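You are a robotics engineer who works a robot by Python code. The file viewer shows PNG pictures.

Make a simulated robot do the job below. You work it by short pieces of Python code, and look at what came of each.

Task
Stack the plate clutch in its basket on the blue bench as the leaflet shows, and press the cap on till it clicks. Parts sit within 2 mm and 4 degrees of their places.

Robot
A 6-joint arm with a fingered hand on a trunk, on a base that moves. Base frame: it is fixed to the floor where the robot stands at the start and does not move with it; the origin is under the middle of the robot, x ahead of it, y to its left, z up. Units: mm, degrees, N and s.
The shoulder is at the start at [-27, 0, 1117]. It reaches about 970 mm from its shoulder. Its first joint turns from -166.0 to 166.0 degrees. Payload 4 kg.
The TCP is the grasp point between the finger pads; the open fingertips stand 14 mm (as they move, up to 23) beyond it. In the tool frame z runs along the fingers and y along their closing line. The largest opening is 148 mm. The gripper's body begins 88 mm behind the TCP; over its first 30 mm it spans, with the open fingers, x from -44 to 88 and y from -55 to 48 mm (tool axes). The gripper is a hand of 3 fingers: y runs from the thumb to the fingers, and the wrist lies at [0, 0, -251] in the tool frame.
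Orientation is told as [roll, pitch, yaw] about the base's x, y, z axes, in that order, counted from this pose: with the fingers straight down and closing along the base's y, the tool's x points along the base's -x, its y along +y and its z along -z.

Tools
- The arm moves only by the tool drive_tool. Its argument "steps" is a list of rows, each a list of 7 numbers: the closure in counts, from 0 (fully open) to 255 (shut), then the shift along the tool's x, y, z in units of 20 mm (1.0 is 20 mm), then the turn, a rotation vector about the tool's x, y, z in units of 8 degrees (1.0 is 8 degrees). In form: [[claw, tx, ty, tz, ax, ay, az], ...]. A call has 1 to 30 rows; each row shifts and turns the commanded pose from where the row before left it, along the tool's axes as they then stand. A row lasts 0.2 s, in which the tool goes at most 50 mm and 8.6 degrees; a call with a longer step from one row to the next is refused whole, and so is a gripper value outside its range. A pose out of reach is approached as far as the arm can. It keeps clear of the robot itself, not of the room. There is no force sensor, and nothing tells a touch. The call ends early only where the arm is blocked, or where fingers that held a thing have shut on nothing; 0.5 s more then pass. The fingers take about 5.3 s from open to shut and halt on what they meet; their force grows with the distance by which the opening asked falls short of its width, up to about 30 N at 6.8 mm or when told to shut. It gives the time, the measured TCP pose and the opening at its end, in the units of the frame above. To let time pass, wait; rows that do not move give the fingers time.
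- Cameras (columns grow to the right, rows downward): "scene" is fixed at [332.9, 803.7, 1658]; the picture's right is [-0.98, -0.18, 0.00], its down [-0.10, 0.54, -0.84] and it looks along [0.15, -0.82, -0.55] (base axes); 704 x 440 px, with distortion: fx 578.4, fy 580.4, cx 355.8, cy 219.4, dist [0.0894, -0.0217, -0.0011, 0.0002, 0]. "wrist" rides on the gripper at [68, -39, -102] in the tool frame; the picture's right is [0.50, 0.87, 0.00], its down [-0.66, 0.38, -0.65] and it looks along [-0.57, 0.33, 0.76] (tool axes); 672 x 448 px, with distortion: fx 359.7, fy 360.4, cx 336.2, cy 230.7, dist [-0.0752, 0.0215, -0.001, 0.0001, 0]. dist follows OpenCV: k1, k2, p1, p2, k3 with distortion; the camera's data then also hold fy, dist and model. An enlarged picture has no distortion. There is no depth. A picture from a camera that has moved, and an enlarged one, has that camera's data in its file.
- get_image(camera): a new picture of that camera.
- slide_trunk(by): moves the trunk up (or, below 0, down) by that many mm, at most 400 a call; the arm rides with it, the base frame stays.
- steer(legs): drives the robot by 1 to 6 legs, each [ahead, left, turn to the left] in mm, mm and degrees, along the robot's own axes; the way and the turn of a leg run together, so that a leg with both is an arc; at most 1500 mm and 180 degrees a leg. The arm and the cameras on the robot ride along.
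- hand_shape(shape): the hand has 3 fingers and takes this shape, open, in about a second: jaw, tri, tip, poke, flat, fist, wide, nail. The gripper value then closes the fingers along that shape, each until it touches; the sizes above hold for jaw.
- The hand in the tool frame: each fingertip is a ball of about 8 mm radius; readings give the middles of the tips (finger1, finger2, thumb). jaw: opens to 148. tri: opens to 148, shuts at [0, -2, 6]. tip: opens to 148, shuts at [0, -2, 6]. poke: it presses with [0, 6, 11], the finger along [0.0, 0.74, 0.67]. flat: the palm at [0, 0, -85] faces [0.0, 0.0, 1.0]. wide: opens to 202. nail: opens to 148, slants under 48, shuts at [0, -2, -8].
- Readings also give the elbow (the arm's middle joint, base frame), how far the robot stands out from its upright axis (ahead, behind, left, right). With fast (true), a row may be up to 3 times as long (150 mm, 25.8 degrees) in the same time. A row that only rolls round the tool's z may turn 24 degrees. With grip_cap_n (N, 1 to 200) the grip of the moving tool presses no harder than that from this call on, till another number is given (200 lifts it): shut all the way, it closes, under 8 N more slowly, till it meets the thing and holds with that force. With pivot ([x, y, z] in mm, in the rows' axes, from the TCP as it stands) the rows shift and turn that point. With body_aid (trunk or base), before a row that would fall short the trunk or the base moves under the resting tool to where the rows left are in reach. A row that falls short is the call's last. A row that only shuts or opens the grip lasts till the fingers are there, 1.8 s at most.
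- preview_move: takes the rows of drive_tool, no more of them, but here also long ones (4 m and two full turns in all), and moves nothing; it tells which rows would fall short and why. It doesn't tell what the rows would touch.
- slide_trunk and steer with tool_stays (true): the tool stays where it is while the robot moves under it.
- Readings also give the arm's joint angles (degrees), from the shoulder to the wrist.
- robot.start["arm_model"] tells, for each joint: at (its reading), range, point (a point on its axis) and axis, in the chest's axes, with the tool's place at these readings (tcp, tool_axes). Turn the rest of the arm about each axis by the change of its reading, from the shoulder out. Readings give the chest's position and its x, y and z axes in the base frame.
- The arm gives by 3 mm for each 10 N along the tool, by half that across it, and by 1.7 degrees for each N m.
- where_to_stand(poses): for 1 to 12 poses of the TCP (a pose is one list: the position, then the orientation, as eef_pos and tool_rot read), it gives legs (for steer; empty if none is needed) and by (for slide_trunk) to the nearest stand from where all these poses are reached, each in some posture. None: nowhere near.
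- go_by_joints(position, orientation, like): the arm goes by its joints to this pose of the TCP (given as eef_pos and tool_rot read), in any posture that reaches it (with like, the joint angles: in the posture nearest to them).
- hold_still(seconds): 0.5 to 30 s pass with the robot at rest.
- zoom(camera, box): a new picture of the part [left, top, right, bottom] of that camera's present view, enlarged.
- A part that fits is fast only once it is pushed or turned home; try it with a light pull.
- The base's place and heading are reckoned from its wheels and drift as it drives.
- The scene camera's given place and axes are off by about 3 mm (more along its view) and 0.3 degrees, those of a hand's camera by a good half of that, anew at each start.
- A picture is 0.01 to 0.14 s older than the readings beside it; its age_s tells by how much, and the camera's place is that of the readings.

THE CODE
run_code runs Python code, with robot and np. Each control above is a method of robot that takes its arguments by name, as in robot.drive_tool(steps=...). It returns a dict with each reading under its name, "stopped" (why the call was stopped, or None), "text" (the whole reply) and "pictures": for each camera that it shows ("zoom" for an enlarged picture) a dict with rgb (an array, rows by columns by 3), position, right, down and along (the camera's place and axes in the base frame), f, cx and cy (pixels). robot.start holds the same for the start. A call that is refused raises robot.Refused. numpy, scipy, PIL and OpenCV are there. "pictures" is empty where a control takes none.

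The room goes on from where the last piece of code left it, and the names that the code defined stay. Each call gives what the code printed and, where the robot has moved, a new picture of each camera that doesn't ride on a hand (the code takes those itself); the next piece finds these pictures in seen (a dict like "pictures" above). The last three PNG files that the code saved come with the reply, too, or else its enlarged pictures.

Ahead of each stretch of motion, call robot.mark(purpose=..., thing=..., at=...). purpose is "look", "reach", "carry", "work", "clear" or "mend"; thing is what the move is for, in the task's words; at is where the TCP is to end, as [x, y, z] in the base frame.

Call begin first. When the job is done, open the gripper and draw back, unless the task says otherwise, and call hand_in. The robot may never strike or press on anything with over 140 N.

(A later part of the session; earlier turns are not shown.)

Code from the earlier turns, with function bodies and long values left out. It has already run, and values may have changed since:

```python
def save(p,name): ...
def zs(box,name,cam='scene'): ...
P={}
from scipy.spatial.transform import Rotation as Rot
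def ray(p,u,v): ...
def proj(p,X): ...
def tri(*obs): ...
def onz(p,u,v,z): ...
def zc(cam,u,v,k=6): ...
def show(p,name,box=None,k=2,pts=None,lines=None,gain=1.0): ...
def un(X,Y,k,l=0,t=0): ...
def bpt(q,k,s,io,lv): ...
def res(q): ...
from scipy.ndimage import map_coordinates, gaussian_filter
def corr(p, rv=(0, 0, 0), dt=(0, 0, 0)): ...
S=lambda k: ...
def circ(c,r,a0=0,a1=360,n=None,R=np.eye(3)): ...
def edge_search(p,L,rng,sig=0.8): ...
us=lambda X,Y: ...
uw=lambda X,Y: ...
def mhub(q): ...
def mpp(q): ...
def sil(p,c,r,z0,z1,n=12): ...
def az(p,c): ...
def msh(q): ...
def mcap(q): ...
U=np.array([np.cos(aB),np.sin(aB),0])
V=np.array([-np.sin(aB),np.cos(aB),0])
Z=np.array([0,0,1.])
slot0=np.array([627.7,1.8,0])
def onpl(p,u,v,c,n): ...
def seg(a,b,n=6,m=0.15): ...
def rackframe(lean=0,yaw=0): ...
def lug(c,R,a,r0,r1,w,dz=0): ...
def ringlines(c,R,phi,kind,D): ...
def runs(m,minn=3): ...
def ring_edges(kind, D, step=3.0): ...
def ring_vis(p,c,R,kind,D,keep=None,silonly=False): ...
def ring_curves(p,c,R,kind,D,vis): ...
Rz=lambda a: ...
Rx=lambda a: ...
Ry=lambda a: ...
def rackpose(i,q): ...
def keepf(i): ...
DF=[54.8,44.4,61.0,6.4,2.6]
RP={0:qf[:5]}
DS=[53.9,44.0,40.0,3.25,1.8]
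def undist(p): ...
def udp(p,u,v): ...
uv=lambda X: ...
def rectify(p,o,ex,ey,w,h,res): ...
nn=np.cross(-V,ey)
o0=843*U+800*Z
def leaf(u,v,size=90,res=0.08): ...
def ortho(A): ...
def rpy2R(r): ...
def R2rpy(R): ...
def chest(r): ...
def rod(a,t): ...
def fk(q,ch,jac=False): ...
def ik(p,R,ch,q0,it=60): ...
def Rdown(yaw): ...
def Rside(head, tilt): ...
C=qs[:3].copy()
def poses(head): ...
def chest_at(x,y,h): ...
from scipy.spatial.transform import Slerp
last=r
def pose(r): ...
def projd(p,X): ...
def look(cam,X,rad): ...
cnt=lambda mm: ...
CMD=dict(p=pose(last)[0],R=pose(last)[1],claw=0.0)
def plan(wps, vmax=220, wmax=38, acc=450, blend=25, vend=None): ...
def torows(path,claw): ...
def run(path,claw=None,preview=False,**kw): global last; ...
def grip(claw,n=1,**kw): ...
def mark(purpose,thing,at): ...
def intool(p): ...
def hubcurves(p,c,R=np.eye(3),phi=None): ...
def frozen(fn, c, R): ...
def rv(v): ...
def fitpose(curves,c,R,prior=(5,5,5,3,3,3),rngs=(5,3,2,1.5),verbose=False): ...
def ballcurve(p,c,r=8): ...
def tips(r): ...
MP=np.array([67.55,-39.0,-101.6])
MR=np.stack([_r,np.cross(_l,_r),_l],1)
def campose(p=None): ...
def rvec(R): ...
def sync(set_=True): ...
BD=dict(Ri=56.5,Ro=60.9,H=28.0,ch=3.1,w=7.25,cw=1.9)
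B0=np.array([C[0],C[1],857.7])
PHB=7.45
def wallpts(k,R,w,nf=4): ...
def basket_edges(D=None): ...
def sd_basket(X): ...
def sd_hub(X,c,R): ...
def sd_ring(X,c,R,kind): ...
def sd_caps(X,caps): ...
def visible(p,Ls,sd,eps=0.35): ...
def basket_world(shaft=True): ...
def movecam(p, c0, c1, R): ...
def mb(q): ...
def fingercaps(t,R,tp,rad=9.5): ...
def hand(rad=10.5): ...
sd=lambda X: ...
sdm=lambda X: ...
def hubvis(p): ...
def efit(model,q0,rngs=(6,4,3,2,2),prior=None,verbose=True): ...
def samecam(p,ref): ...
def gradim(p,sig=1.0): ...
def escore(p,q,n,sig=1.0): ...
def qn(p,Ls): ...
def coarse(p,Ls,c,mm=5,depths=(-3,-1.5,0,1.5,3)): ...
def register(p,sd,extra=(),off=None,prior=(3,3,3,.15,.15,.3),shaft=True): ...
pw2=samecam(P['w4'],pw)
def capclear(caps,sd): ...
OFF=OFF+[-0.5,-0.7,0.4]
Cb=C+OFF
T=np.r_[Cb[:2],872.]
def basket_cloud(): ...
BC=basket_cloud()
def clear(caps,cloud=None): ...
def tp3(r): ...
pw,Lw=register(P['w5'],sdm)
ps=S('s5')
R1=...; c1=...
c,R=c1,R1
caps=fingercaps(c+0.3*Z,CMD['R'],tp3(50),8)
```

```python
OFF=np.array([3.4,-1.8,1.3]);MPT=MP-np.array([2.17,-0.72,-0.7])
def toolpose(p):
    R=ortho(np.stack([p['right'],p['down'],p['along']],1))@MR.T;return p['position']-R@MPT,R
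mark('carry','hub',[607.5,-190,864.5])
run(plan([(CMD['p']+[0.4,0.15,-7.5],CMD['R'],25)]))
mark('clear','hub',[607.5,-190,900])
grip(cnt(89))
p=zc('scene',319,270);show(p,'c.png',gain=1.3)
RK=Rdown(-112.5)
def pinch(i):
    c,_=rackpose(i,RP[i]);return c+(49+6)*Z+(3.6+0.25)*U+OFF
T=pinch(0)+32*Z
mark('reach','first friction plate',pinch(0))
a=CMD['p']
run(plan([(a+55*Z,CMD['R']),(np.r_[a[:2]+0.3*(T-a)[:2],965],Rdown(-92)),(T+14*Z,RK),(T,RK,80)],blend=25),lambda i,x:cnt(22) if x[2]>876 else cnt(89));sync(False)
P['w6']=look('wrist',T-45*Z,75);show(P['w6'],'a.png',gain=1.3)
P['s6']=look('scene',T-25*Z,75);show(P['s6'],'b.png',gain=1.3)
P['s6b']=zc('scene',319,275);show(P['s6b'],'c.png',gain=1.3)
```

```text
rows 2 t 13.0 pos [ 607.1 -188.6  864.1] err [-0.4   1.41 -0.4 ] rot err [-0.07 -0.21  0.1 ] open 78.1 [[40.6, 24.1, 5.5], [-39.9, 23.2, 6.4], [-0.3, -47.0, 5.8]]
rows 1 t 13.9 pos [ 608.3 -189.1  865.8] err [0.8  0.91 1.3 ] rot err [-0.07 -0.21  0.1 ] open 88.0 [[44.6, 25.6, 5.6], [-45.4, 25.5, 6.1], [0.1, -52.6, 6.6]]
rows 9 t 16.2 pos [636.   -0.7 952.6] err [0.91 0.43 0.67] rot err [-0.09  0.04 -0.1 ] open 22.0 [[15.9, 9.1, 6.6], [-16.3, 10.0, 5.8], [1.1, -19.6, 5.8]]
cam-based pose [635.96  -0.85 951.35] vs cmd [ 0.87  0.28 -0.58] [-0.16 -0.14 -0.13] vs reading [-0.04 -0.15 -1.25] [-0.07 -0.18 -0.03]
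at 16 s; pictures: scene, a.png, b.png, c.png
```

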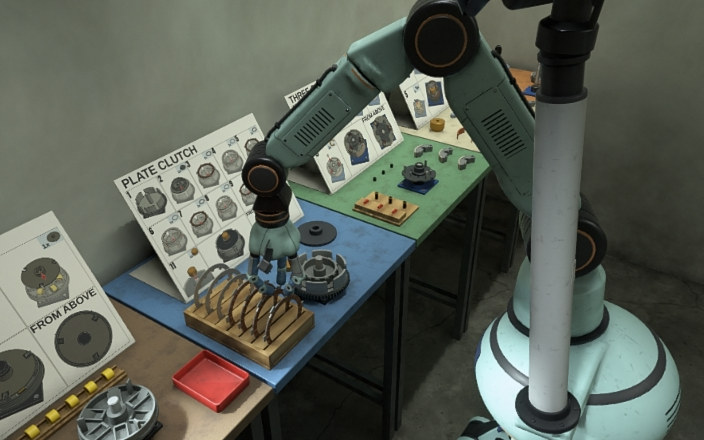

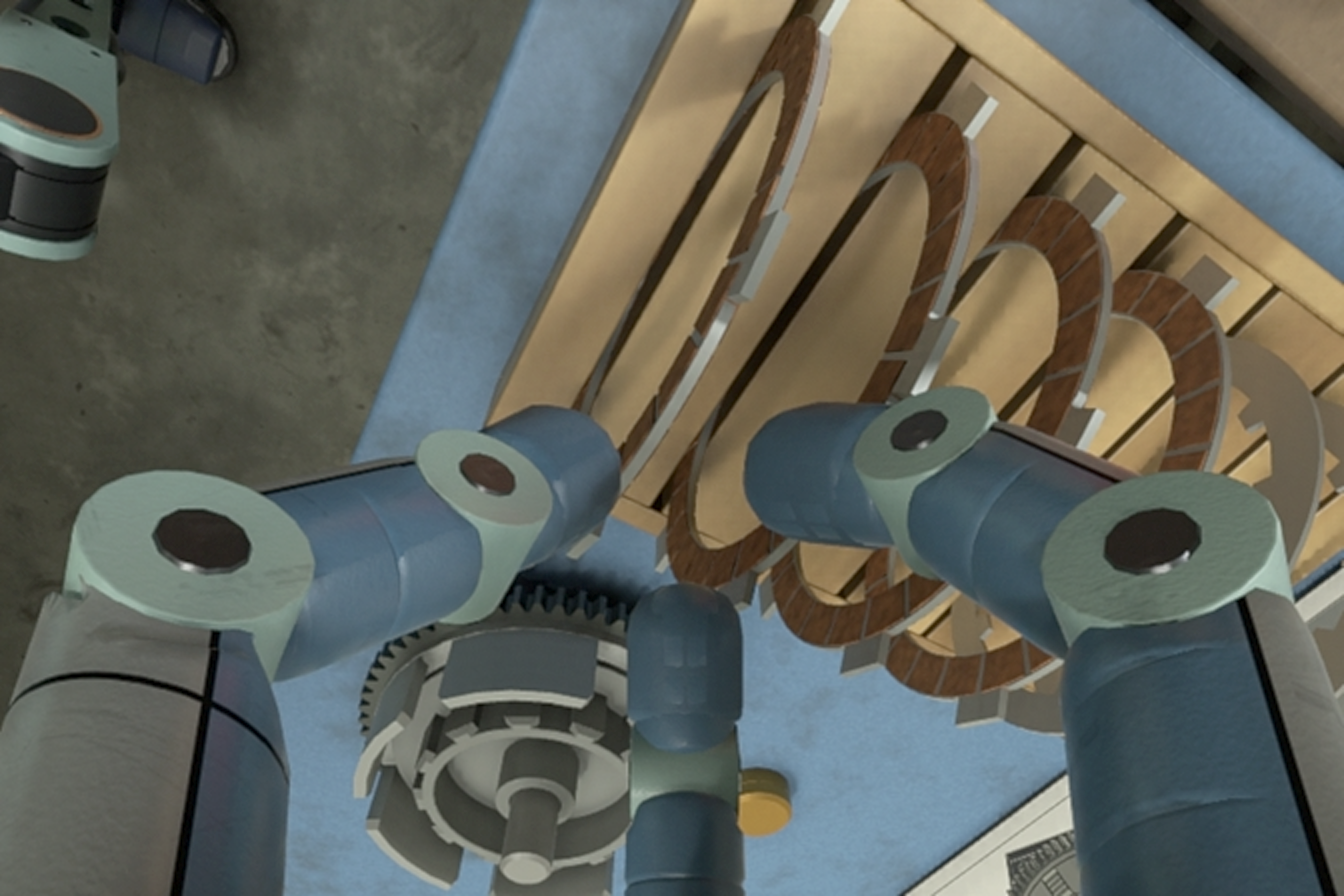

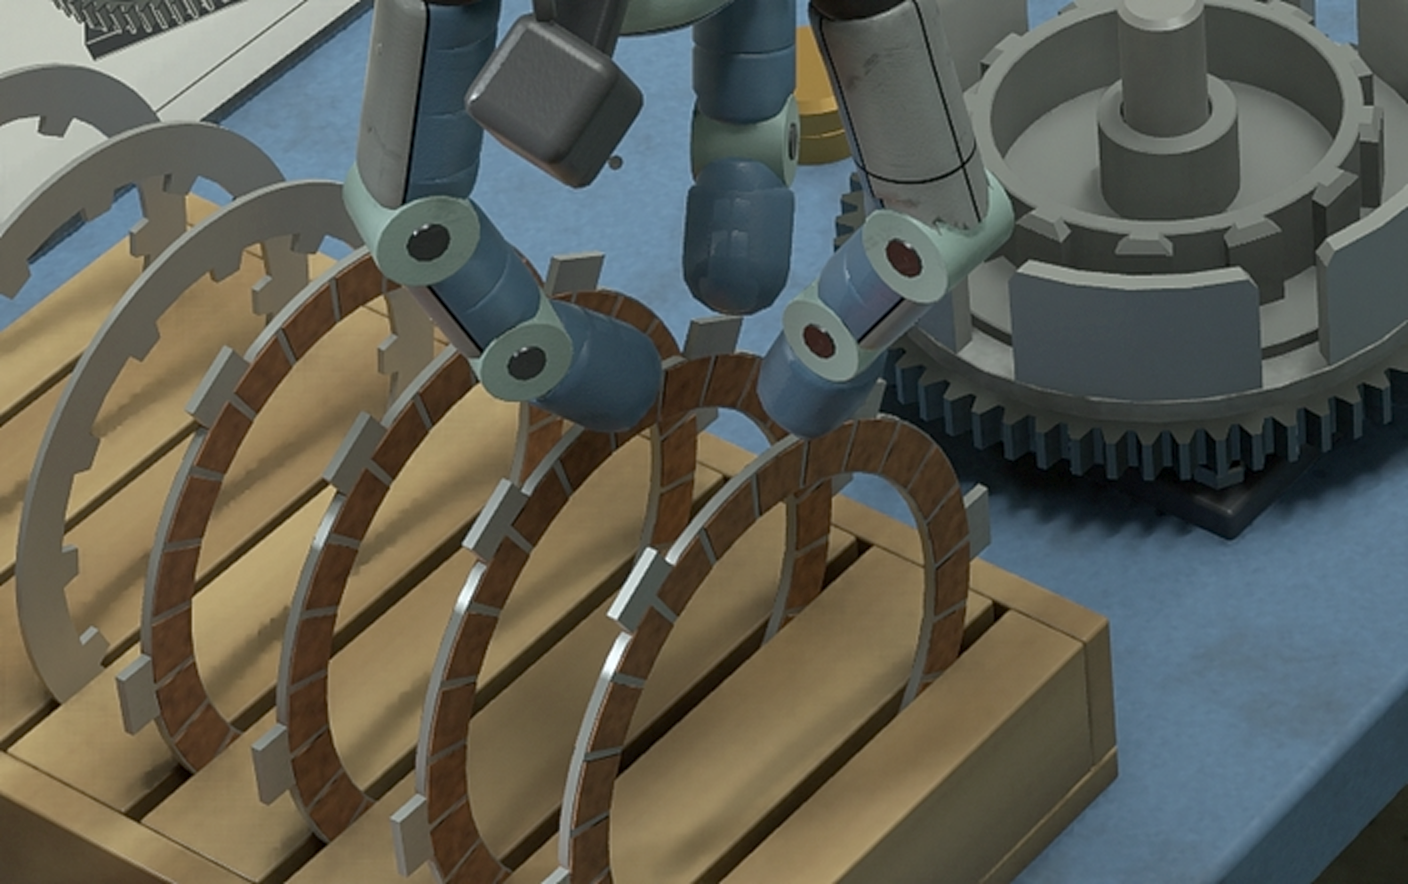

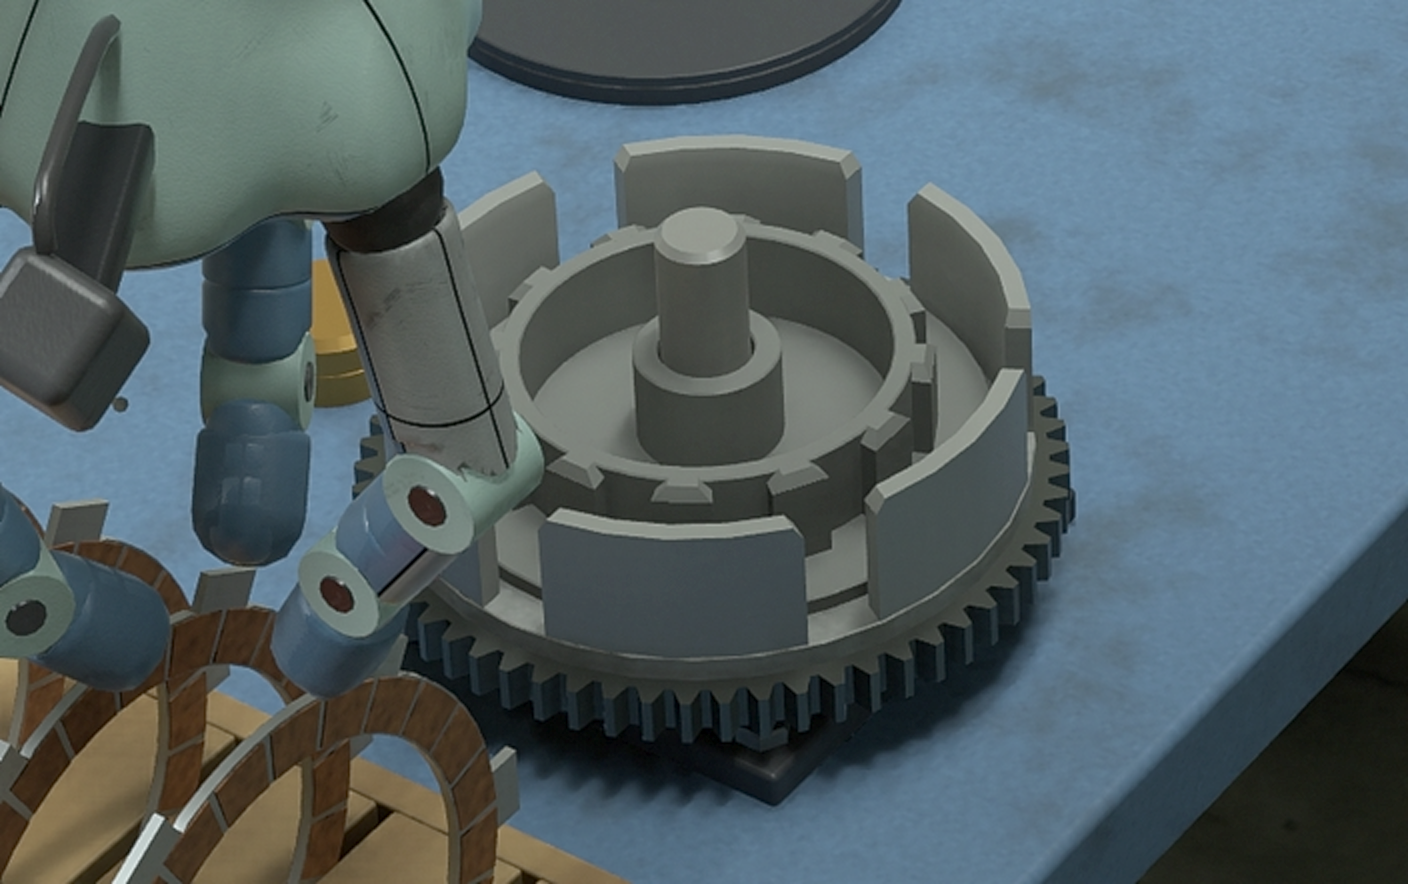

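```python
def ringworld(c,R,kind): return [L@R.T+c for L,_,_ in ring_edges(kind,DF if kind=='f' else DS)]
KIND=lambda i:'f' if i<4 else 's'
INRACK=list(range(7))
def sd_rack(X):
    Y=X-slot0;box=np.maximum.reduce([np.abs(Y@U-95)-114,np.abs(Y@V)-72,X[...,2]-839])
    return np.minimum.reduce([box]+[sd_ring(X,*rackpose(i,RP[i]),KIND(i)) for i in INRACK])
def reg_rack(p,ids):
    caps=hand();sd_=lambda X:np.minimum(sd_rack(X),sd_caps(X,caps));c0=rackpose(ids[0],RP[ids[0]])[0]
    p=movecam(p,c0,c0+OFF+CMD['R']@(MP-MPT),np.eye(3));Ls=sum([ringworld(*rackpose(i,RP[i]),KIND(i)) for i in ids],[])
    p=movecam(p,c0,c0+coarse(p,[L for _,L in visible(p,Ls,sd_,.15)],c0),np.eye(3))
    for rg in((4,3),(2,1.5)):
        cv=visible(p,Ls,sd_,.15);c,R=fitpose(cv,c0,np.eye(3),prior=(3,3,3,.15,.15,.3),rngs=rg,verbose=rg[-1]<2);p=movecam(p,c0,c,R)
    return p,[L for _,L in cv]
pw,Lw=reg_rack(P['w6'],[0,1,2,3]);t,Rt=toolpose(pw);print('cmd - tool',CMD['p']-t,rvec(Rt@CMD['R'].T));show(pw,'a.png',lines=Lw,gain=1.3)
ps=S('s6')
for n,a,b in(('f1 J2',(1152,541),(428,241)),('f1 J3',(919,431),(526,363)),('th J2',(201,541),(903,258)),('th J3',(487,474),(818,341))):
    X,e=tri((pw,*uw(*a)),(ps,*uw(*b)));Y=Rt.T@(X-t);an=np.radians(30 if n[0]=='f' else 270);print(n,'r',(Y@[np.cos(an),np.sin(an),0]).round(1),'side',(Y@[-np.sin(an),np.cos(an),0]).round(1),'z',Y[2].round(1),e)
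caps=fingercaps(t,Rt,tp3(19),8);print([(Rt.T@(b-t)).round(1) for a,b,r in caps])
show(ps,'b.png',[300,100,800,500][:0] or None,lines=[ballcurve(ps,b,8) for a,b,r in caps],gain=1.3)
show(pw,'c.png',lines=[ballcurve(pw,b,8) for a,b,r in caps],gain=1.3)
c=B0+[0,0,-5.2];R=Rz(7.5);caps=hand();p=S('s6b')
HC,HR=fitpose(hubvis(p)+hubvis(samecam(look('wrist',B0,70),pw)),c,R,prior=(.5,.5,.5,.05,.05,5),verbose=True);print(HC-B0,rvec(HR))
HC,HR=fitpose(hubvis(p),c,R,prior=(.5,.5,.2,.05,.05,5),verbose=True);print(HC-B0,rvec(HR))
```

```text
fit [ 0.05 -0.03 -0.1   0.05 -0.07  0.  ] sd [0.04 0.06 0.11 0.07 0.05 0.03] n 724 med 0.27 inl 0.85
cmd - tool [ 3.34 -1.43  0.49] [-0.46  0.29 -0.17]
f1 J2 r 49.0 side -8.6 z -40.3 [0.01, 0.01]
f1 J3 r 35.3 side -7.6 z -8.6 [0.05, 0.05]
th J2 r 49.9 side 8.9 z -40.9 [0.28, 0.28]
th J3 r 29.6 side 8.2 z -13.7 [0.25, 0.25]
[array([ 40.9,  23.6, -40.5]), array([29.8, 17.2, -9. ]), array([16.5,  9.5,  6. ]), array([-40.9,  23.6, -40.5]), array([-29.8,  17.2,  -9. ]), array([-16.5,   9.5,   6. ]), array([ -0. , -46.2, -40.3]), array([ -0. , -23.5, -15. ]), array([ -0., -19.,   6.])]
fit [-0.2  -0.17  0.6  -0.01  0.02  0.29] sd [0.04 0.16 0.13 0.04 0.05 0.23] n 397 med 0.33 inl 0.81
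[-0.2  -0.17 -4.6 ] [-0.01  0.02  7.79]
fit [-0.08 -0.48  0.09 -0.01  0.02  0.46] sd [0.08 0.22 0.18 0.05 0.05 0.34] n 199 med 0.24 inl 0.90
[-0.08 -0.48 -5.11] [-0.01  0.02  7.96]
at 16 s; pictures: a.png, b.png, c.png
```

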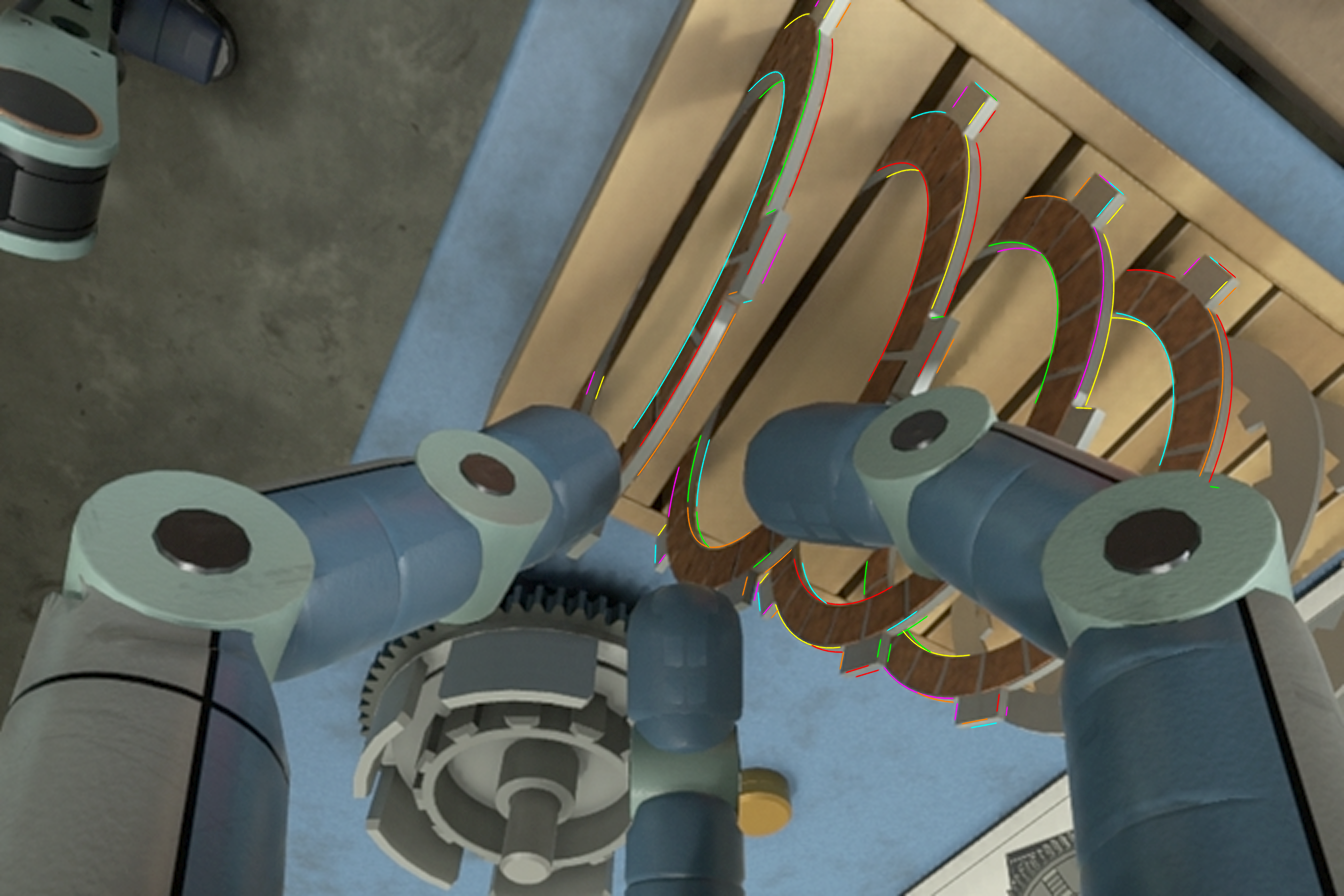

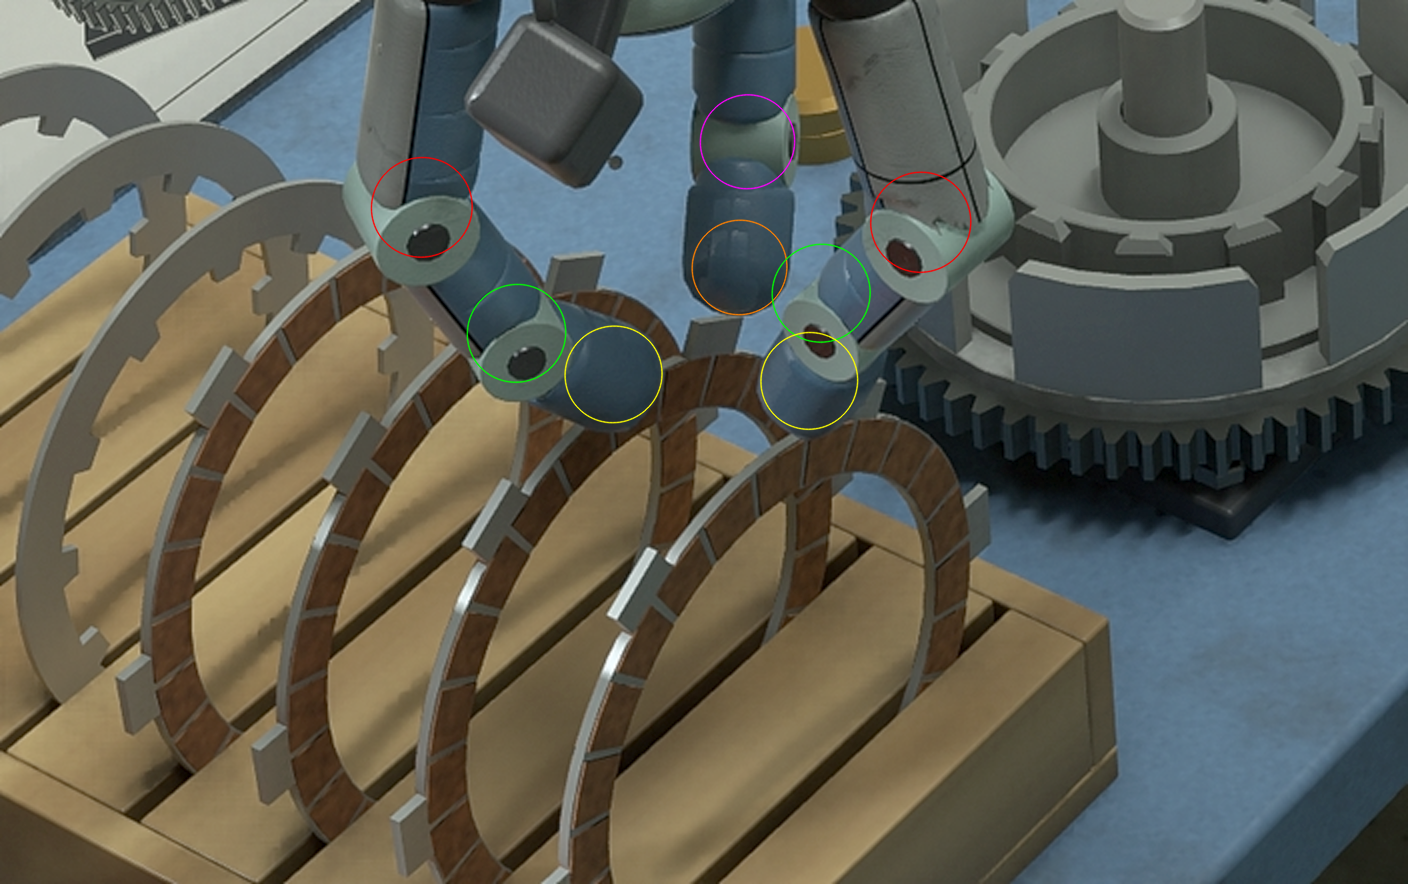

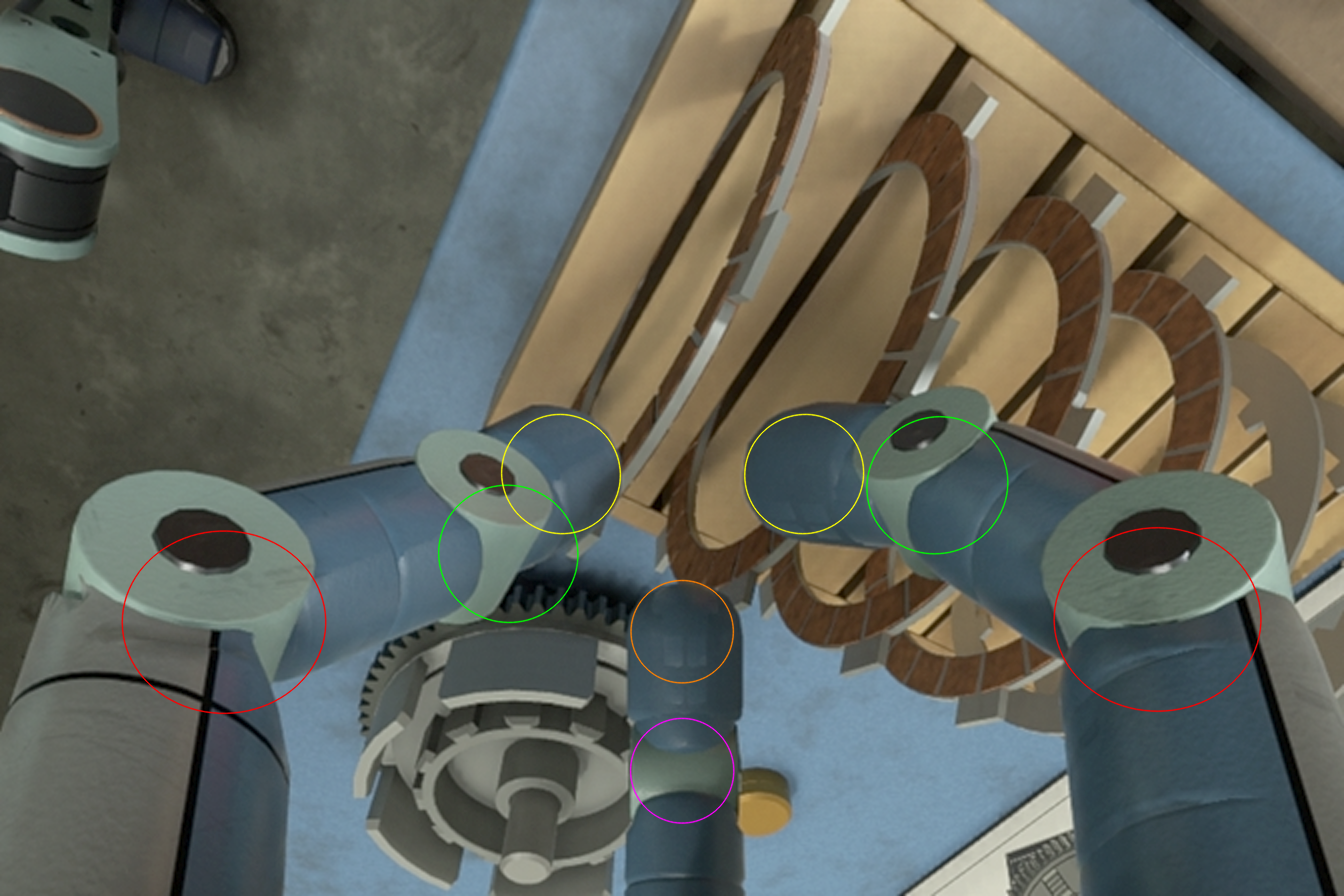

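```python
OFF=np.array([3.4,-1.6,0.7])
def pinch(i):
    c,_=rackpose(i,RP[i]);return c+(49+6)*Z+(3.2+0.25)*U+OFF
run(plan([(pinch(0),RK,60)]),cnt(19));sync(False)
grip(255,1,grip_cap_n=25);print(last['text'])
T=CMD['p']
P['w7']=look('wrist',T-35*Z,70);show(P['w7'],'a.png',gain=1.3)
P['s7']=look('scene',T-25*Z,75);show(P['s7'],'b.png',gain=1.3)
```

```text
rows 4 t 17.5 pos [637.4  -0.5 919.1] err [ 2.68  0.28 -0.23] rot err [ 0.   0.  -0.1] open 19.3 [[14.3, 8.0, 5.4], [-14.7, 8.9, 5.5], [0.1, -17.6, 6.2]]
cam-based pose [636.79   0.86 919.55] vs cmd [2.07 1.64 0.22] [-0.11 -0.01 -0.08] vs reading [-0.61  1.36  0.45] [-0.11 -0.01  0.02]
rows 1 t 19.0 pos [635.9  -0.7 918.4] err [ 1.18  0.08 -0.93] rot err [ 0.04  0.09 -0.1 ] open 2.1 [[3.6, 5.0, 3.9], [-3.7, 4.7, 3.4], [-0.1, -7.5, 5.3]]
time_s: 19.0
eef_pos: [635.9, -0.7, 918.4]
tool_rot: [-0.1, 0.0, -112.6]
opening: 2.1
shape: jaw
fingertips: [[3.6, 5.0, 3.9], [-3.7, 4.7, 3.4], [-0.1, -7.5, 5.3]]
joint angles: [-26.3, 25.4, 0.0, 107.6, -5.7, 39.9, 30.4]
elbow: [387.1, -29.5, 1411.1]
joints allow a turn about the tool's z of: [140.0, -200.0]
trunk travel left (down, up): [-267.0, 50.0]
robot x, y, heading: [179.2, -34.8, -22.7]
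stands out: [469.0, 283.0, 360.0, 260.0]
chest position: [125.5, -13.5, 1120.2]
chest axes: [[0.9137, -0.3815, -0.1403], [0.3853, 0.9228, 0.0], [0.1295, -0.054, 0.9901]]
at 19 s; pictures: scene, a.png, b.png
```

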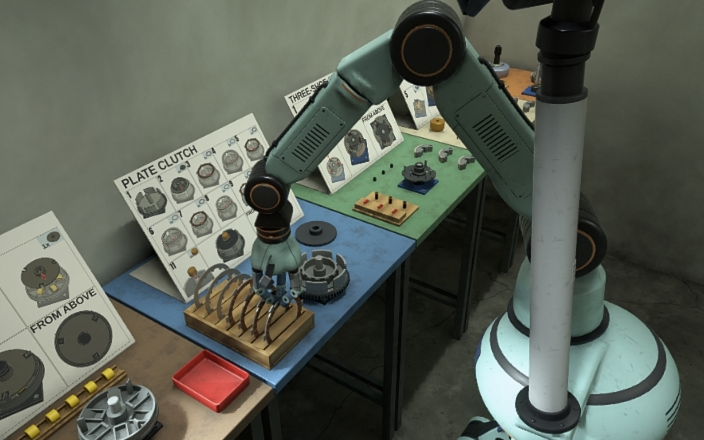

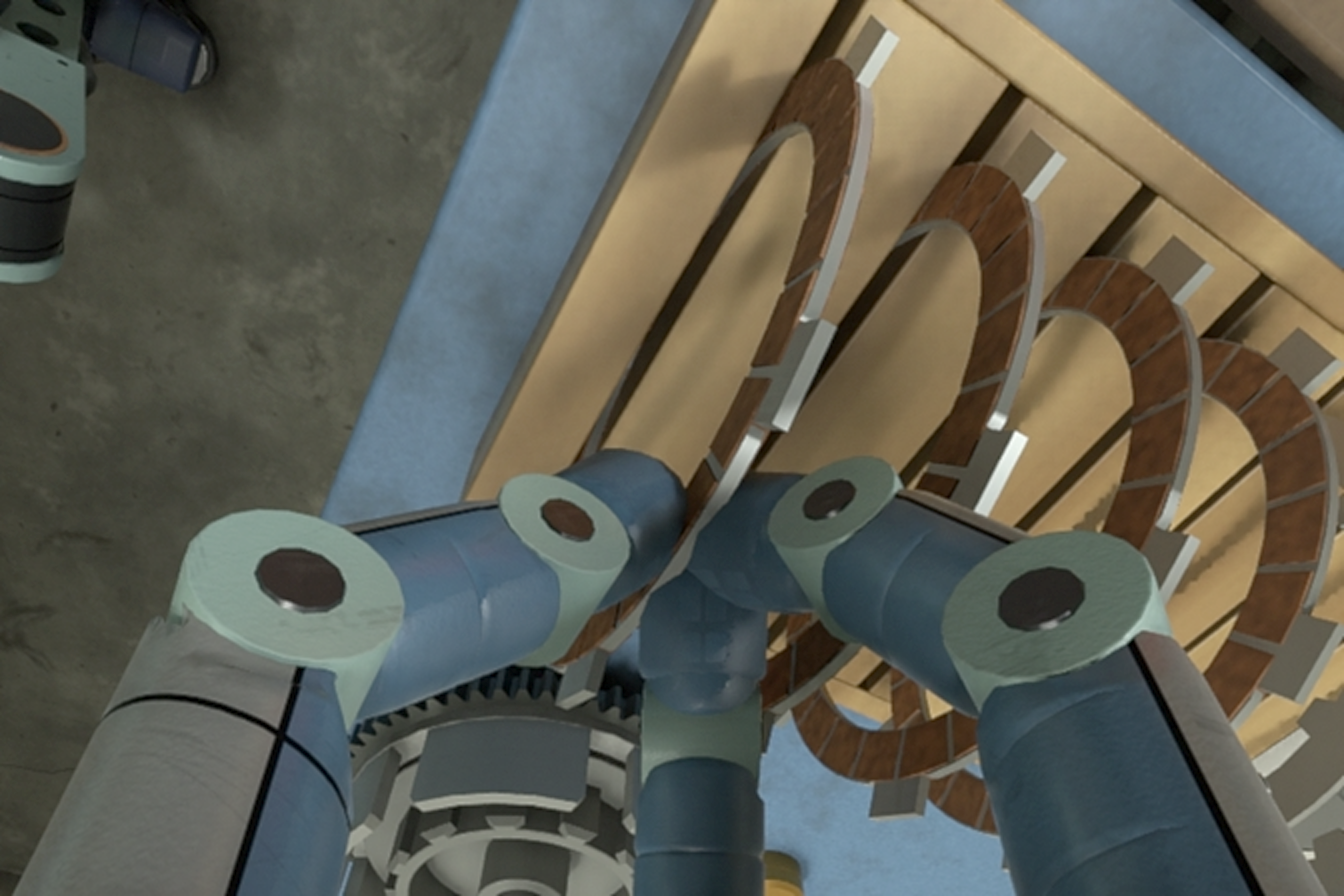

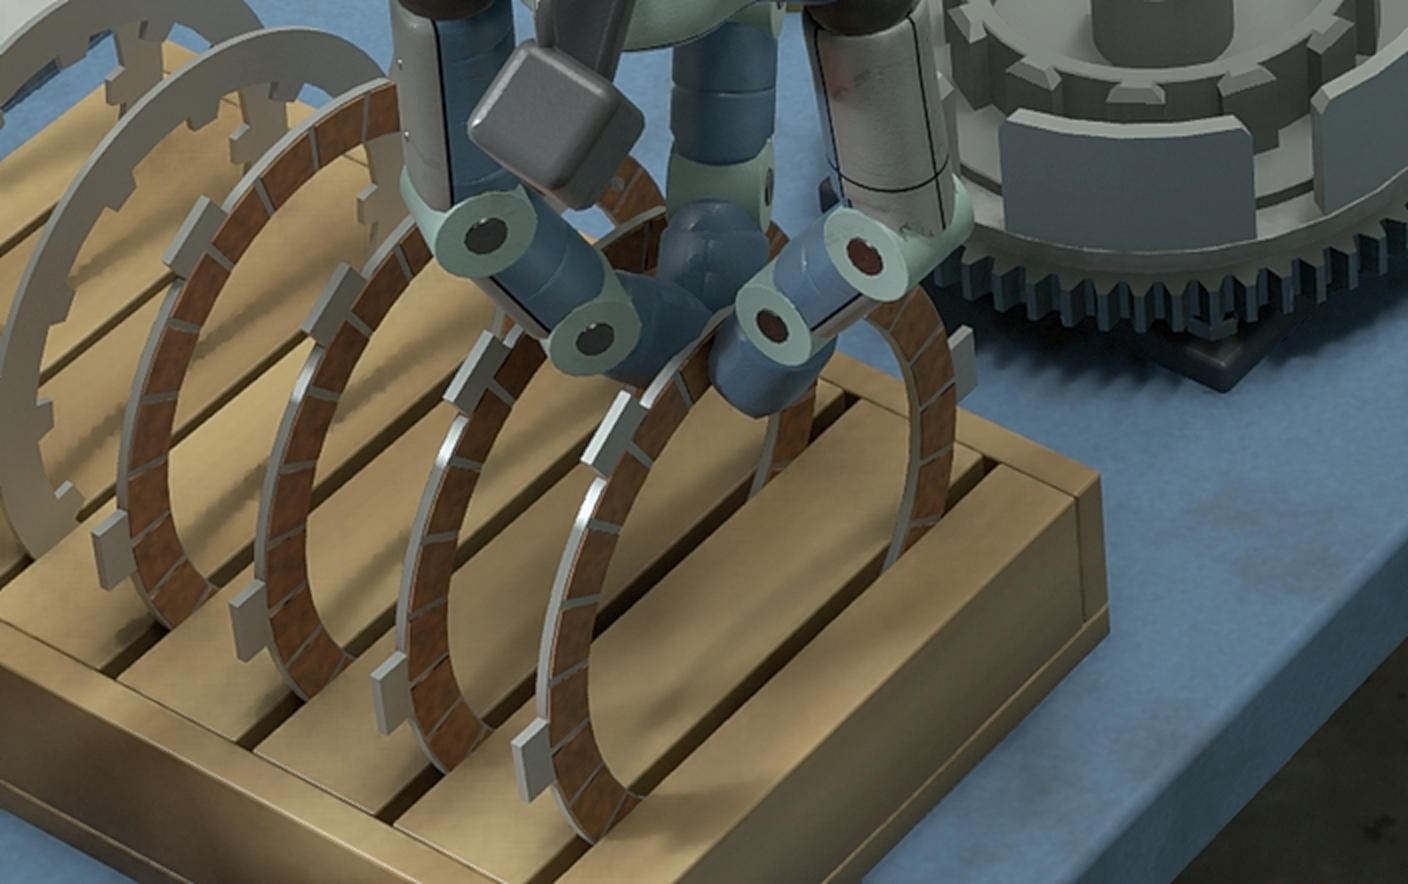

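```python
pw,Lw=reg_rack(P['w7'],[1,2,3]);t,Rt=toolpose(pw);print('cmd - tool',CMD['p']-t,rvec(Rt@CMD['R'].T));ps=S('s7')
for n,a,b in(('f1 J2',(1041,599),(486,234)),('f1 J3',(828,499),(594,339)),('th J2',(300,580),(863,256)),('th J3',(566,519),(772,324))):
    X,e=tri((pw,*uw(*a)),(ps,*uw(*b)));Y=Rt.T@(X-t);an=np.radians(30 if n[0]=='f' else 270);print(n,'r',(Y@[np.cos(an),np.sin(an),0]).round(1),'side',(Y@[-np.sin(an),np.cos(an),0]).round(1),'z',Y[2].round(1),e)
def fitring(pics,c,R,kind,sd0,rngs=((5,3),(2,1.5)),prior=(5,5,5,5,5,5),verbose=True):
    for rg in rngs:
        sd_=lambda X:np.minimum(sd0(X),sd_ring(X,c,R,kind))
        cv=sum([visible(p,ringworld(c,R,kind),sd_,.15) for p in pics],[]);c,R=fitpose(cv,c,R,prior=prior,rngs=rg,verbose=verbose and rg[-1]<2)
    return c,R,cv
caps=hand();c,R,cv=fitring([pw,ps],*rackpose(0,RP[0]),'f',lambda X:np.minimum(sd_caps(X,caps),X[...,2]-840))
c0,R0_=rackpose(0,RP[0]);print('moved',np.stack([U,V,Z])@(c-c0),np.stack([U,V,Z])@rvec(R@R0_.T));print('in tool',Rt.T@(c-t),Rt.T@R)
c,R,_=fitring([ps],*rackpose(2,RP[2]),'f',lambda X:np.minimum(sd_caps(X,caps),sd_rack(X)),prior=(1,1,.1,1,1,1));print(c-rackpose(2,RP[2])[0])
show(pw,'a.png',lines=[L for p,L in cv if p is pw],gain=1.3)
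p=look('wrist',CMD['p']-5*Z,25);show(p,'b.png',gain=1.4)
```

```text
fit [ 0.05 -0.03 -0.05  0.04 -0.03  0.02] sd [0.07 0.07 0.11 0.07 0.06 0.05] n 438 med 0.27 inl 0.81
cmd - tool [ 3.29 -1.55  0.83] [-0.28  0.38 -0.09]
f1 J2 r 39.0 side -6.8 z -38.5 [0.0, 0.0]
f1 J3 r 22.8 side -5.5 z -8.5 [0.28, 0.28]
th J2 r 41.8 side 9.3 z -39.9 [0.34, 0.34]
th J3 r 20.0 side 8.5 z -14.2 [0.17, 0.17]
fit [ 0.01  0.21  0.89  0.1   0.65 -0.01] sd [0.04 0.08 0.13 0.09 0.08 0.05] n 337 med 0.36 inl 0.82
moved [ 0.71 -0.1   1.76] [-0.35  0.73  0.04]
in tool [ 0.27 -2.64 53.13] [[-1.    0.   -0.  ]
 [ 0.    0.01 -1.  ]
 [-0.   -1.   -0.01]]
fit [ 0.01 -0.03 -0.    0.01  0.    0.01] sd [0.19 0.23 0.1  0.22 0.19 0.15] n 157 med 0.26 inl 0.85
[ 0.26 -0.17 -0.01]
at 19 s; pictures: a.png, b.png
```

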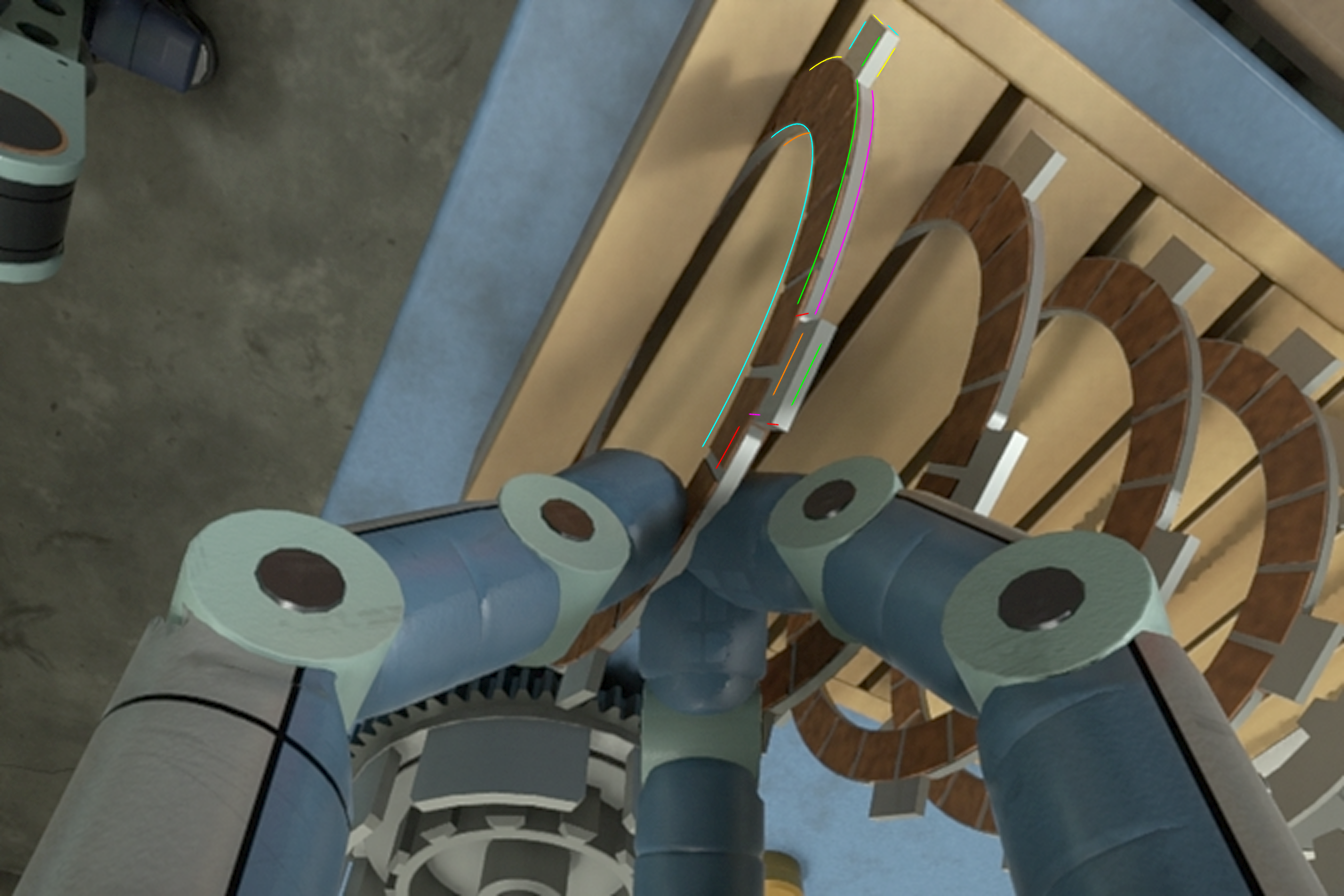

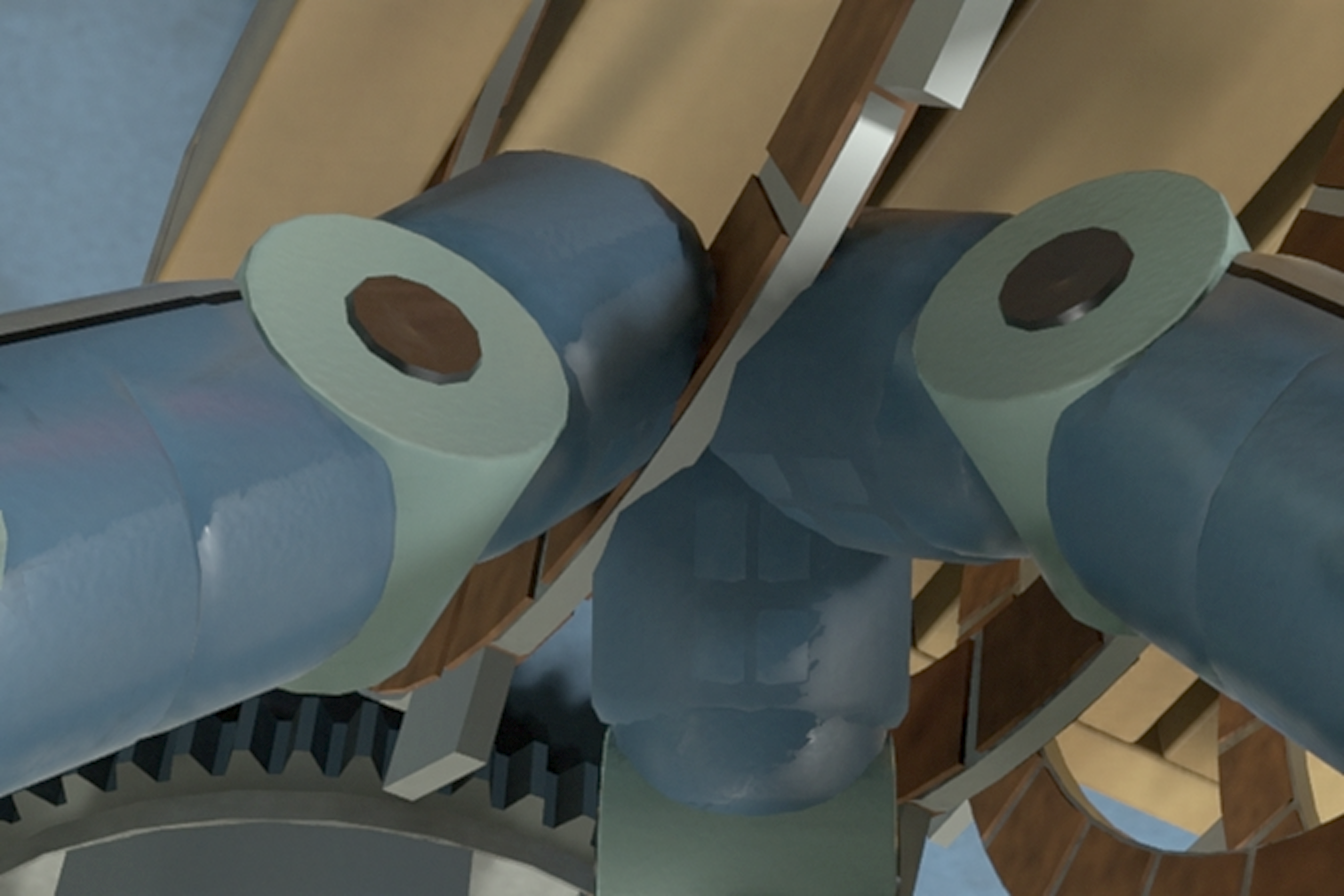

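```python
def caps_tool(state):
    if state=='pinch': F=[(33,19,-84),(32.9,21,-38.5),(18.6,13.3,-8.5),(4.5,6.5,4)];T_=[(0,-38,-84),(0,-41.8,-39.9),(0,-20,-14.2),(0,-11.5,5.3)]
    else:
        r=state/2+8;e=np.array([.866,.5,0]);F=[38*e-84*Z,(49+(r-19)*.7)*e-40*Z,(r+16.4)*e-8.6*Z,r*e+6*Z];T_=[(0,-38,-84),(0,-49.9-(r-19)*.8,-40.5),(0,-r-10.6,-13.7),(0,-r,6)]
    F=np.array(F,float);o=[]
    for J in(F,F*[-1,1,1],np.array(T_,float)): o+=[(J[k],J[k+1],(10.5,9,8.5)[k]) for k in range(3)]
    return o
def caps_at(t,R,state,grow=0): return [(R@a+t,R@b+t,r+grow) for a,b,r in caps_tool(state)]
def ringpts(kind):
    ro,ri,rt,w,th=DF if kind=='f' else DS;th=3 if kind=='f' else 2;o=[];N=6 if kind=='f' else 12
    for z in(th/2,0,-th/2):
        o+=[circ(z*Z,ro,n=181),circ(z*Z,ri,n=181)]
        for k in range(N):
            q=lug(z*Z,np.eye(3),360/N*k,np.sqrt((ro if kind=='f' else ri)**2-w*w),rt,w);o+=[seg(q[j],q[j+1],6,0) for j in range(3)]
    return np.vstack(o)
RPT={k:ringpts(k) for k in'fs'}
HEAD=37.45;Hd=Rside(HEAD,0)[:,2];Lt=np.cross(Z,Hd)
def ringR(tilt,phi): return Rz(HEAD)@Ry(tilt)@Rz(phi)
for al in(5,10,15,20,25):
    Rh=Rside(HEAD,al)
    for z in np.arange(890,860,-0.25):
        pp_=np.r_[B0[:2],z]-45.5*Hd;t=pp_-Rh@[0,-2.6,4.5]
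        if min(clear(caps_at(t,Rh,'pinch'))+clear(caps_at(t,Rh,13)))<0.5: break
    print('hand tilt',al,'pinch z',z,clear(caps_at(t,Rh,'pinch')),clear(caps_at(t,Rh,13)))
for kind,phi in(('f',30),('s',15)):
  for th in(10,13,16,19,22):
    R_=ringR(th,phi);o=[]
    for s_ in np.arange(-1,4.1,.5):
        c_=np.r_[B0[:2],878-48.6*np.sin(np.radians(th))]+s_*Hd;X=RPT[kind]@R_.T+c_;o.append(min(sd_basket(X).min(),sd_hub(X,B0-5.1*Z,Rz(7.45)).min()))
    print(kind,th,'low',X[:,2].min().round(1),np.array(o))
```

```text
hand tilt 5 pinch z 882.0 [0.7, 0.7, 26.9] [0.4, 0.4, 30.0]
hand tilt 10 pinch z 880.5 [0.8, 0.8, 25.7] [0.2, 0.2, 28.7]
hand tilt 15 pinch z 879.25 [1.3, 1.3, 24.6] [0.3, 0.3, 27.7]
hand tilt 20 pinch z 878.0 [1.8, 1.8, 23.5] [0.3, 0.3, 26.6]
hand tilt 25 pinch z 876.75 [1.9, 1.9, 22.5] [0.3, 0.3, 25.5]
f 10 low 858.4 [2.46 2.67 2.55 2.26 1.79 1.33 0.87 0.87 0.87 0.87 0.87]
f 13 low 853.0 [-0.5  -0.25 -0.    0.25  0.5   0.75  0.5   0.28 -0.18 -0.68 -1.18]
f 16 low 847.7 [-0.87 -0.62 -0.37 -0.12  0.13  0.38  0.59  0.34  0.09 -0.16 -0.54]
f 19 low 842.5 [-1.91 -1.41 -0.91 -0.55 -0.3  -0.05  0.2   0.45  0.46  0.21 -0.04]
f 22 low 837.4 [-2.61 -2.3  -1.8  -1.3  -0.91 -0.54 -0.29 -0.04 -0.22 -0.64 -1.06]
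s 10 low 859.2 [3.99 3.66 3.36 2.92 2.5  2.13 1.64 1.52 1.52 1.52 1.52]
s 13 low 854.0 [ 3.39  3.25  3.03  2.74  2.44  2.11  1.75  1.31  0.81  0.31 -0.19]
s 16 low 848.8 [-0.4  -0.05  0.1   0.16  0.27  0.73  1.22  1.71  1.36  0.94  0.46]
s 19 low 843.7 [-2.08 -1.84 -1.36 -0.87 -0.39  0.09  0.58  1.06  1.47  1.38  1.04]
s 22 low 838.7 [-2.56 -2.43 -1.96 -1.61 -1.13 -0.64 -0.18  0.32  0.81  0.84  0.59]
at 19 s; pictures: none, as the robot has not moved
```

```python
HC=B0-5.1*Z+[-0.15,-0.3,0];HR=Rz(7.85)
def sd_leaf(X): return np.maximum.reduce([np.abs((X-o0)@nn)-3,X@V-265,-155-X@V,X[...,2]-1075])
def sd_world(X,skip=None):
    Y=X-slot0;box=np.maximum.reduce([np.abs(Y@U-95)-114,np.abs(Y@V)-72,X[...,2]-839])
    return np.minimum.reduce([box,sd_basket(X),sd_hub(X,HC,HR),sd_leaf(X),X[...,2]-800]+[sd_ring(X,*rackpose(i,RP[i]),KIND(i)) for i in INRACK if i!=skip])
BODY=[(np.array([0,0,-100.]),np.array([0,0,-110.]),52),(np.array([0,0,-120.]),np.array([0,0,-251.]),50),(np.array([72,-42,-110.]),np.array([76,-44,-115.]),22)]
PIN=np.array([0,-2.6,4.5]);RH0=np.array([[-1,0,0],[0,0,-1],[0,-1,0.]])
def check(path,kind=None,skip=None,state='pinch'):
    o=[];full=[(CMD['p'],CMD['R'])]+path
    for (a,A),(b,B) in zip(full[:-1],full[1:]):
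        m=[]
        for t,R in(((a+b)/2-OFF,ortho(A+B)),(b-OFF,B)):
            caps=caps_at(t,R,state)+[(R@x+t,R@y+t,r) for x,y,r in BODY]
            h=min((sd_world(seg(x,y,8,0),skip)-r).min() for x,y,r in caps)
            pl=min(sd_world(((RPT[kind]@RH0.T+48.6*Z)@Rx(-d).T+PIN)@R.T+t,skip).min() for d in(0,10)) if kind else 99
            m.append((h,pl))
        o.append(np.min(m,0))
    print('hand ',np.array(o)[:,0].round(0));print('plate',np.array(o)[:,1].round(0))
def over(z,tilt,back=44.5):
    R=Rside(HEAD,tilt);return np.r_[B0[:2],z]-back*Hd-R@PIN+OFF,R
def carry_path(i,z=904,tilt=12,lift=85):
    a=CMD['p'];T,R=over(z,tilt);sl=Slerp([0,1],Rot.from_matrix([RK,R]));top=a+lift*Z;T1=T+45*Z
    mid=top+0.35*(T1-top);mid[2]=top[2]+12
    return plan([(a+40*Z,RK,90),(top,RK),(mid,sl(.33).as_matrix()),(T1,sl(.97).as_matrix()),(T,R,120)],blend=28,wmax=41)
path=carry_path(0);check(path,'f',0);run(path,preview=True)
```

```text
hand  [ 4. 10. 21. 34. 47. 58. 68. 77. 86. 94. 98. 99. 94. 87. 79. 72. 65. 59. 53. 46. 35. 30. 23.]
plate [-23. -11.   7.  11.  11.  10.   7.   5.   5.   5.   3.   6.  10.  14.  19.  25.  31.  35.  40.  34.  33.  14.   6.]
23 every row is in reach
fingertips at the last pose, as now bent (base frame): [[573.0, -220.0, 897.0], [568.0, -215.0, 898.0], [574.0, -215.0, 910.0]]
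at 19 s; pictures: scene
```

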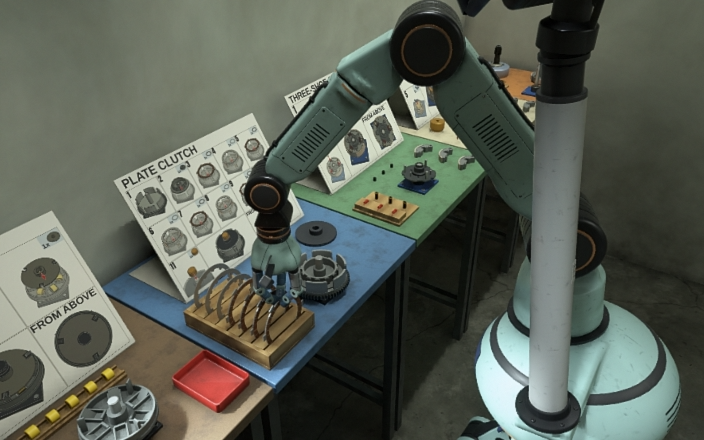

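```python
path=carry_path(0,z=908,lift=108);check(path,'f',0)
mark('carry','first friction plate',over(880,12)[0]);run(path);sync(False);INRACK.remove(0)
def shots():
    P['w']=look('wrist',B0+OFF+12*Z,72);P['s']=zc('scene',322,268)
    show(P['w'],'a.png',gain=1.3);show(P['s'],'b.png',gain=1.3)
shots()
```

```text
hand  [  4.  10.  21.  35.  53.  71.  81.  91. 100. 109. 115. 116. 115. 109. 100.  91.  83.  74.  65.  58.  50.  38.  30.  26.]
plate [-24. -12.   6.  10.  11.  11.  10.  13.  15.  16.  19.  22.  23.  23.  25.  27.  29.  33.  39.  42.  34.  32.  18.  10.]
STOPPED time_s: 22.6
eef_pos: [591.9, -142.6, 1000.8]
tool_rot: [-50.6, 21.7, 171.1]
opening: 0.1
shape: jaw
fingertips: [[7.9, 2.3, 6.0], [-4.9, 5.5, 6.5], [0.0, -6.9, 6.1]]
joint angles: [18.1, 25.1, 0.0, 112.7, 59.0, 70.1, 7.6]
elbow: [338.2, -167.0, 1412.4]
joints allow a turn about the tool's z of: [160.0, -180.0]
trunk travel left (down, up): [-267.0, 50.0]
robot x, y, heading: [179.2, -34.8, -22.7]
stands out: [487.0, 283.0, 360.0, 260.0]
chest position: [125.5, -13.2, 1120.2]
chest axes: [[0.9137, -0.3815, -0.1402], [0.3853, 0.9228, -0.0002], [0.1295, -0.0538, 0.9901]]
stopped in row 16: the held thing left the tool; the commanded pose is now the measured one
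Traceback (most recent call last):
  File "code40", line 3, in <module>
    mark('carry','first friction plate',over(880,12)[0]);run(path);sync(False);INRACK.remove(0)
                                                         ~~~^^^^^^
  File "code22", line 45, in run
    if last['stopped']: print('STOPPED',last['text']);CMD.update(p=p,R=R,claw=rows[-1][0]);raise RuntimeError('stopped')
                                                                                           ^^^^^^^^^^^^^^^^^^^^^^^^^^^^^
RuntimeError: stopped
at 23 s; pictures: scene
```

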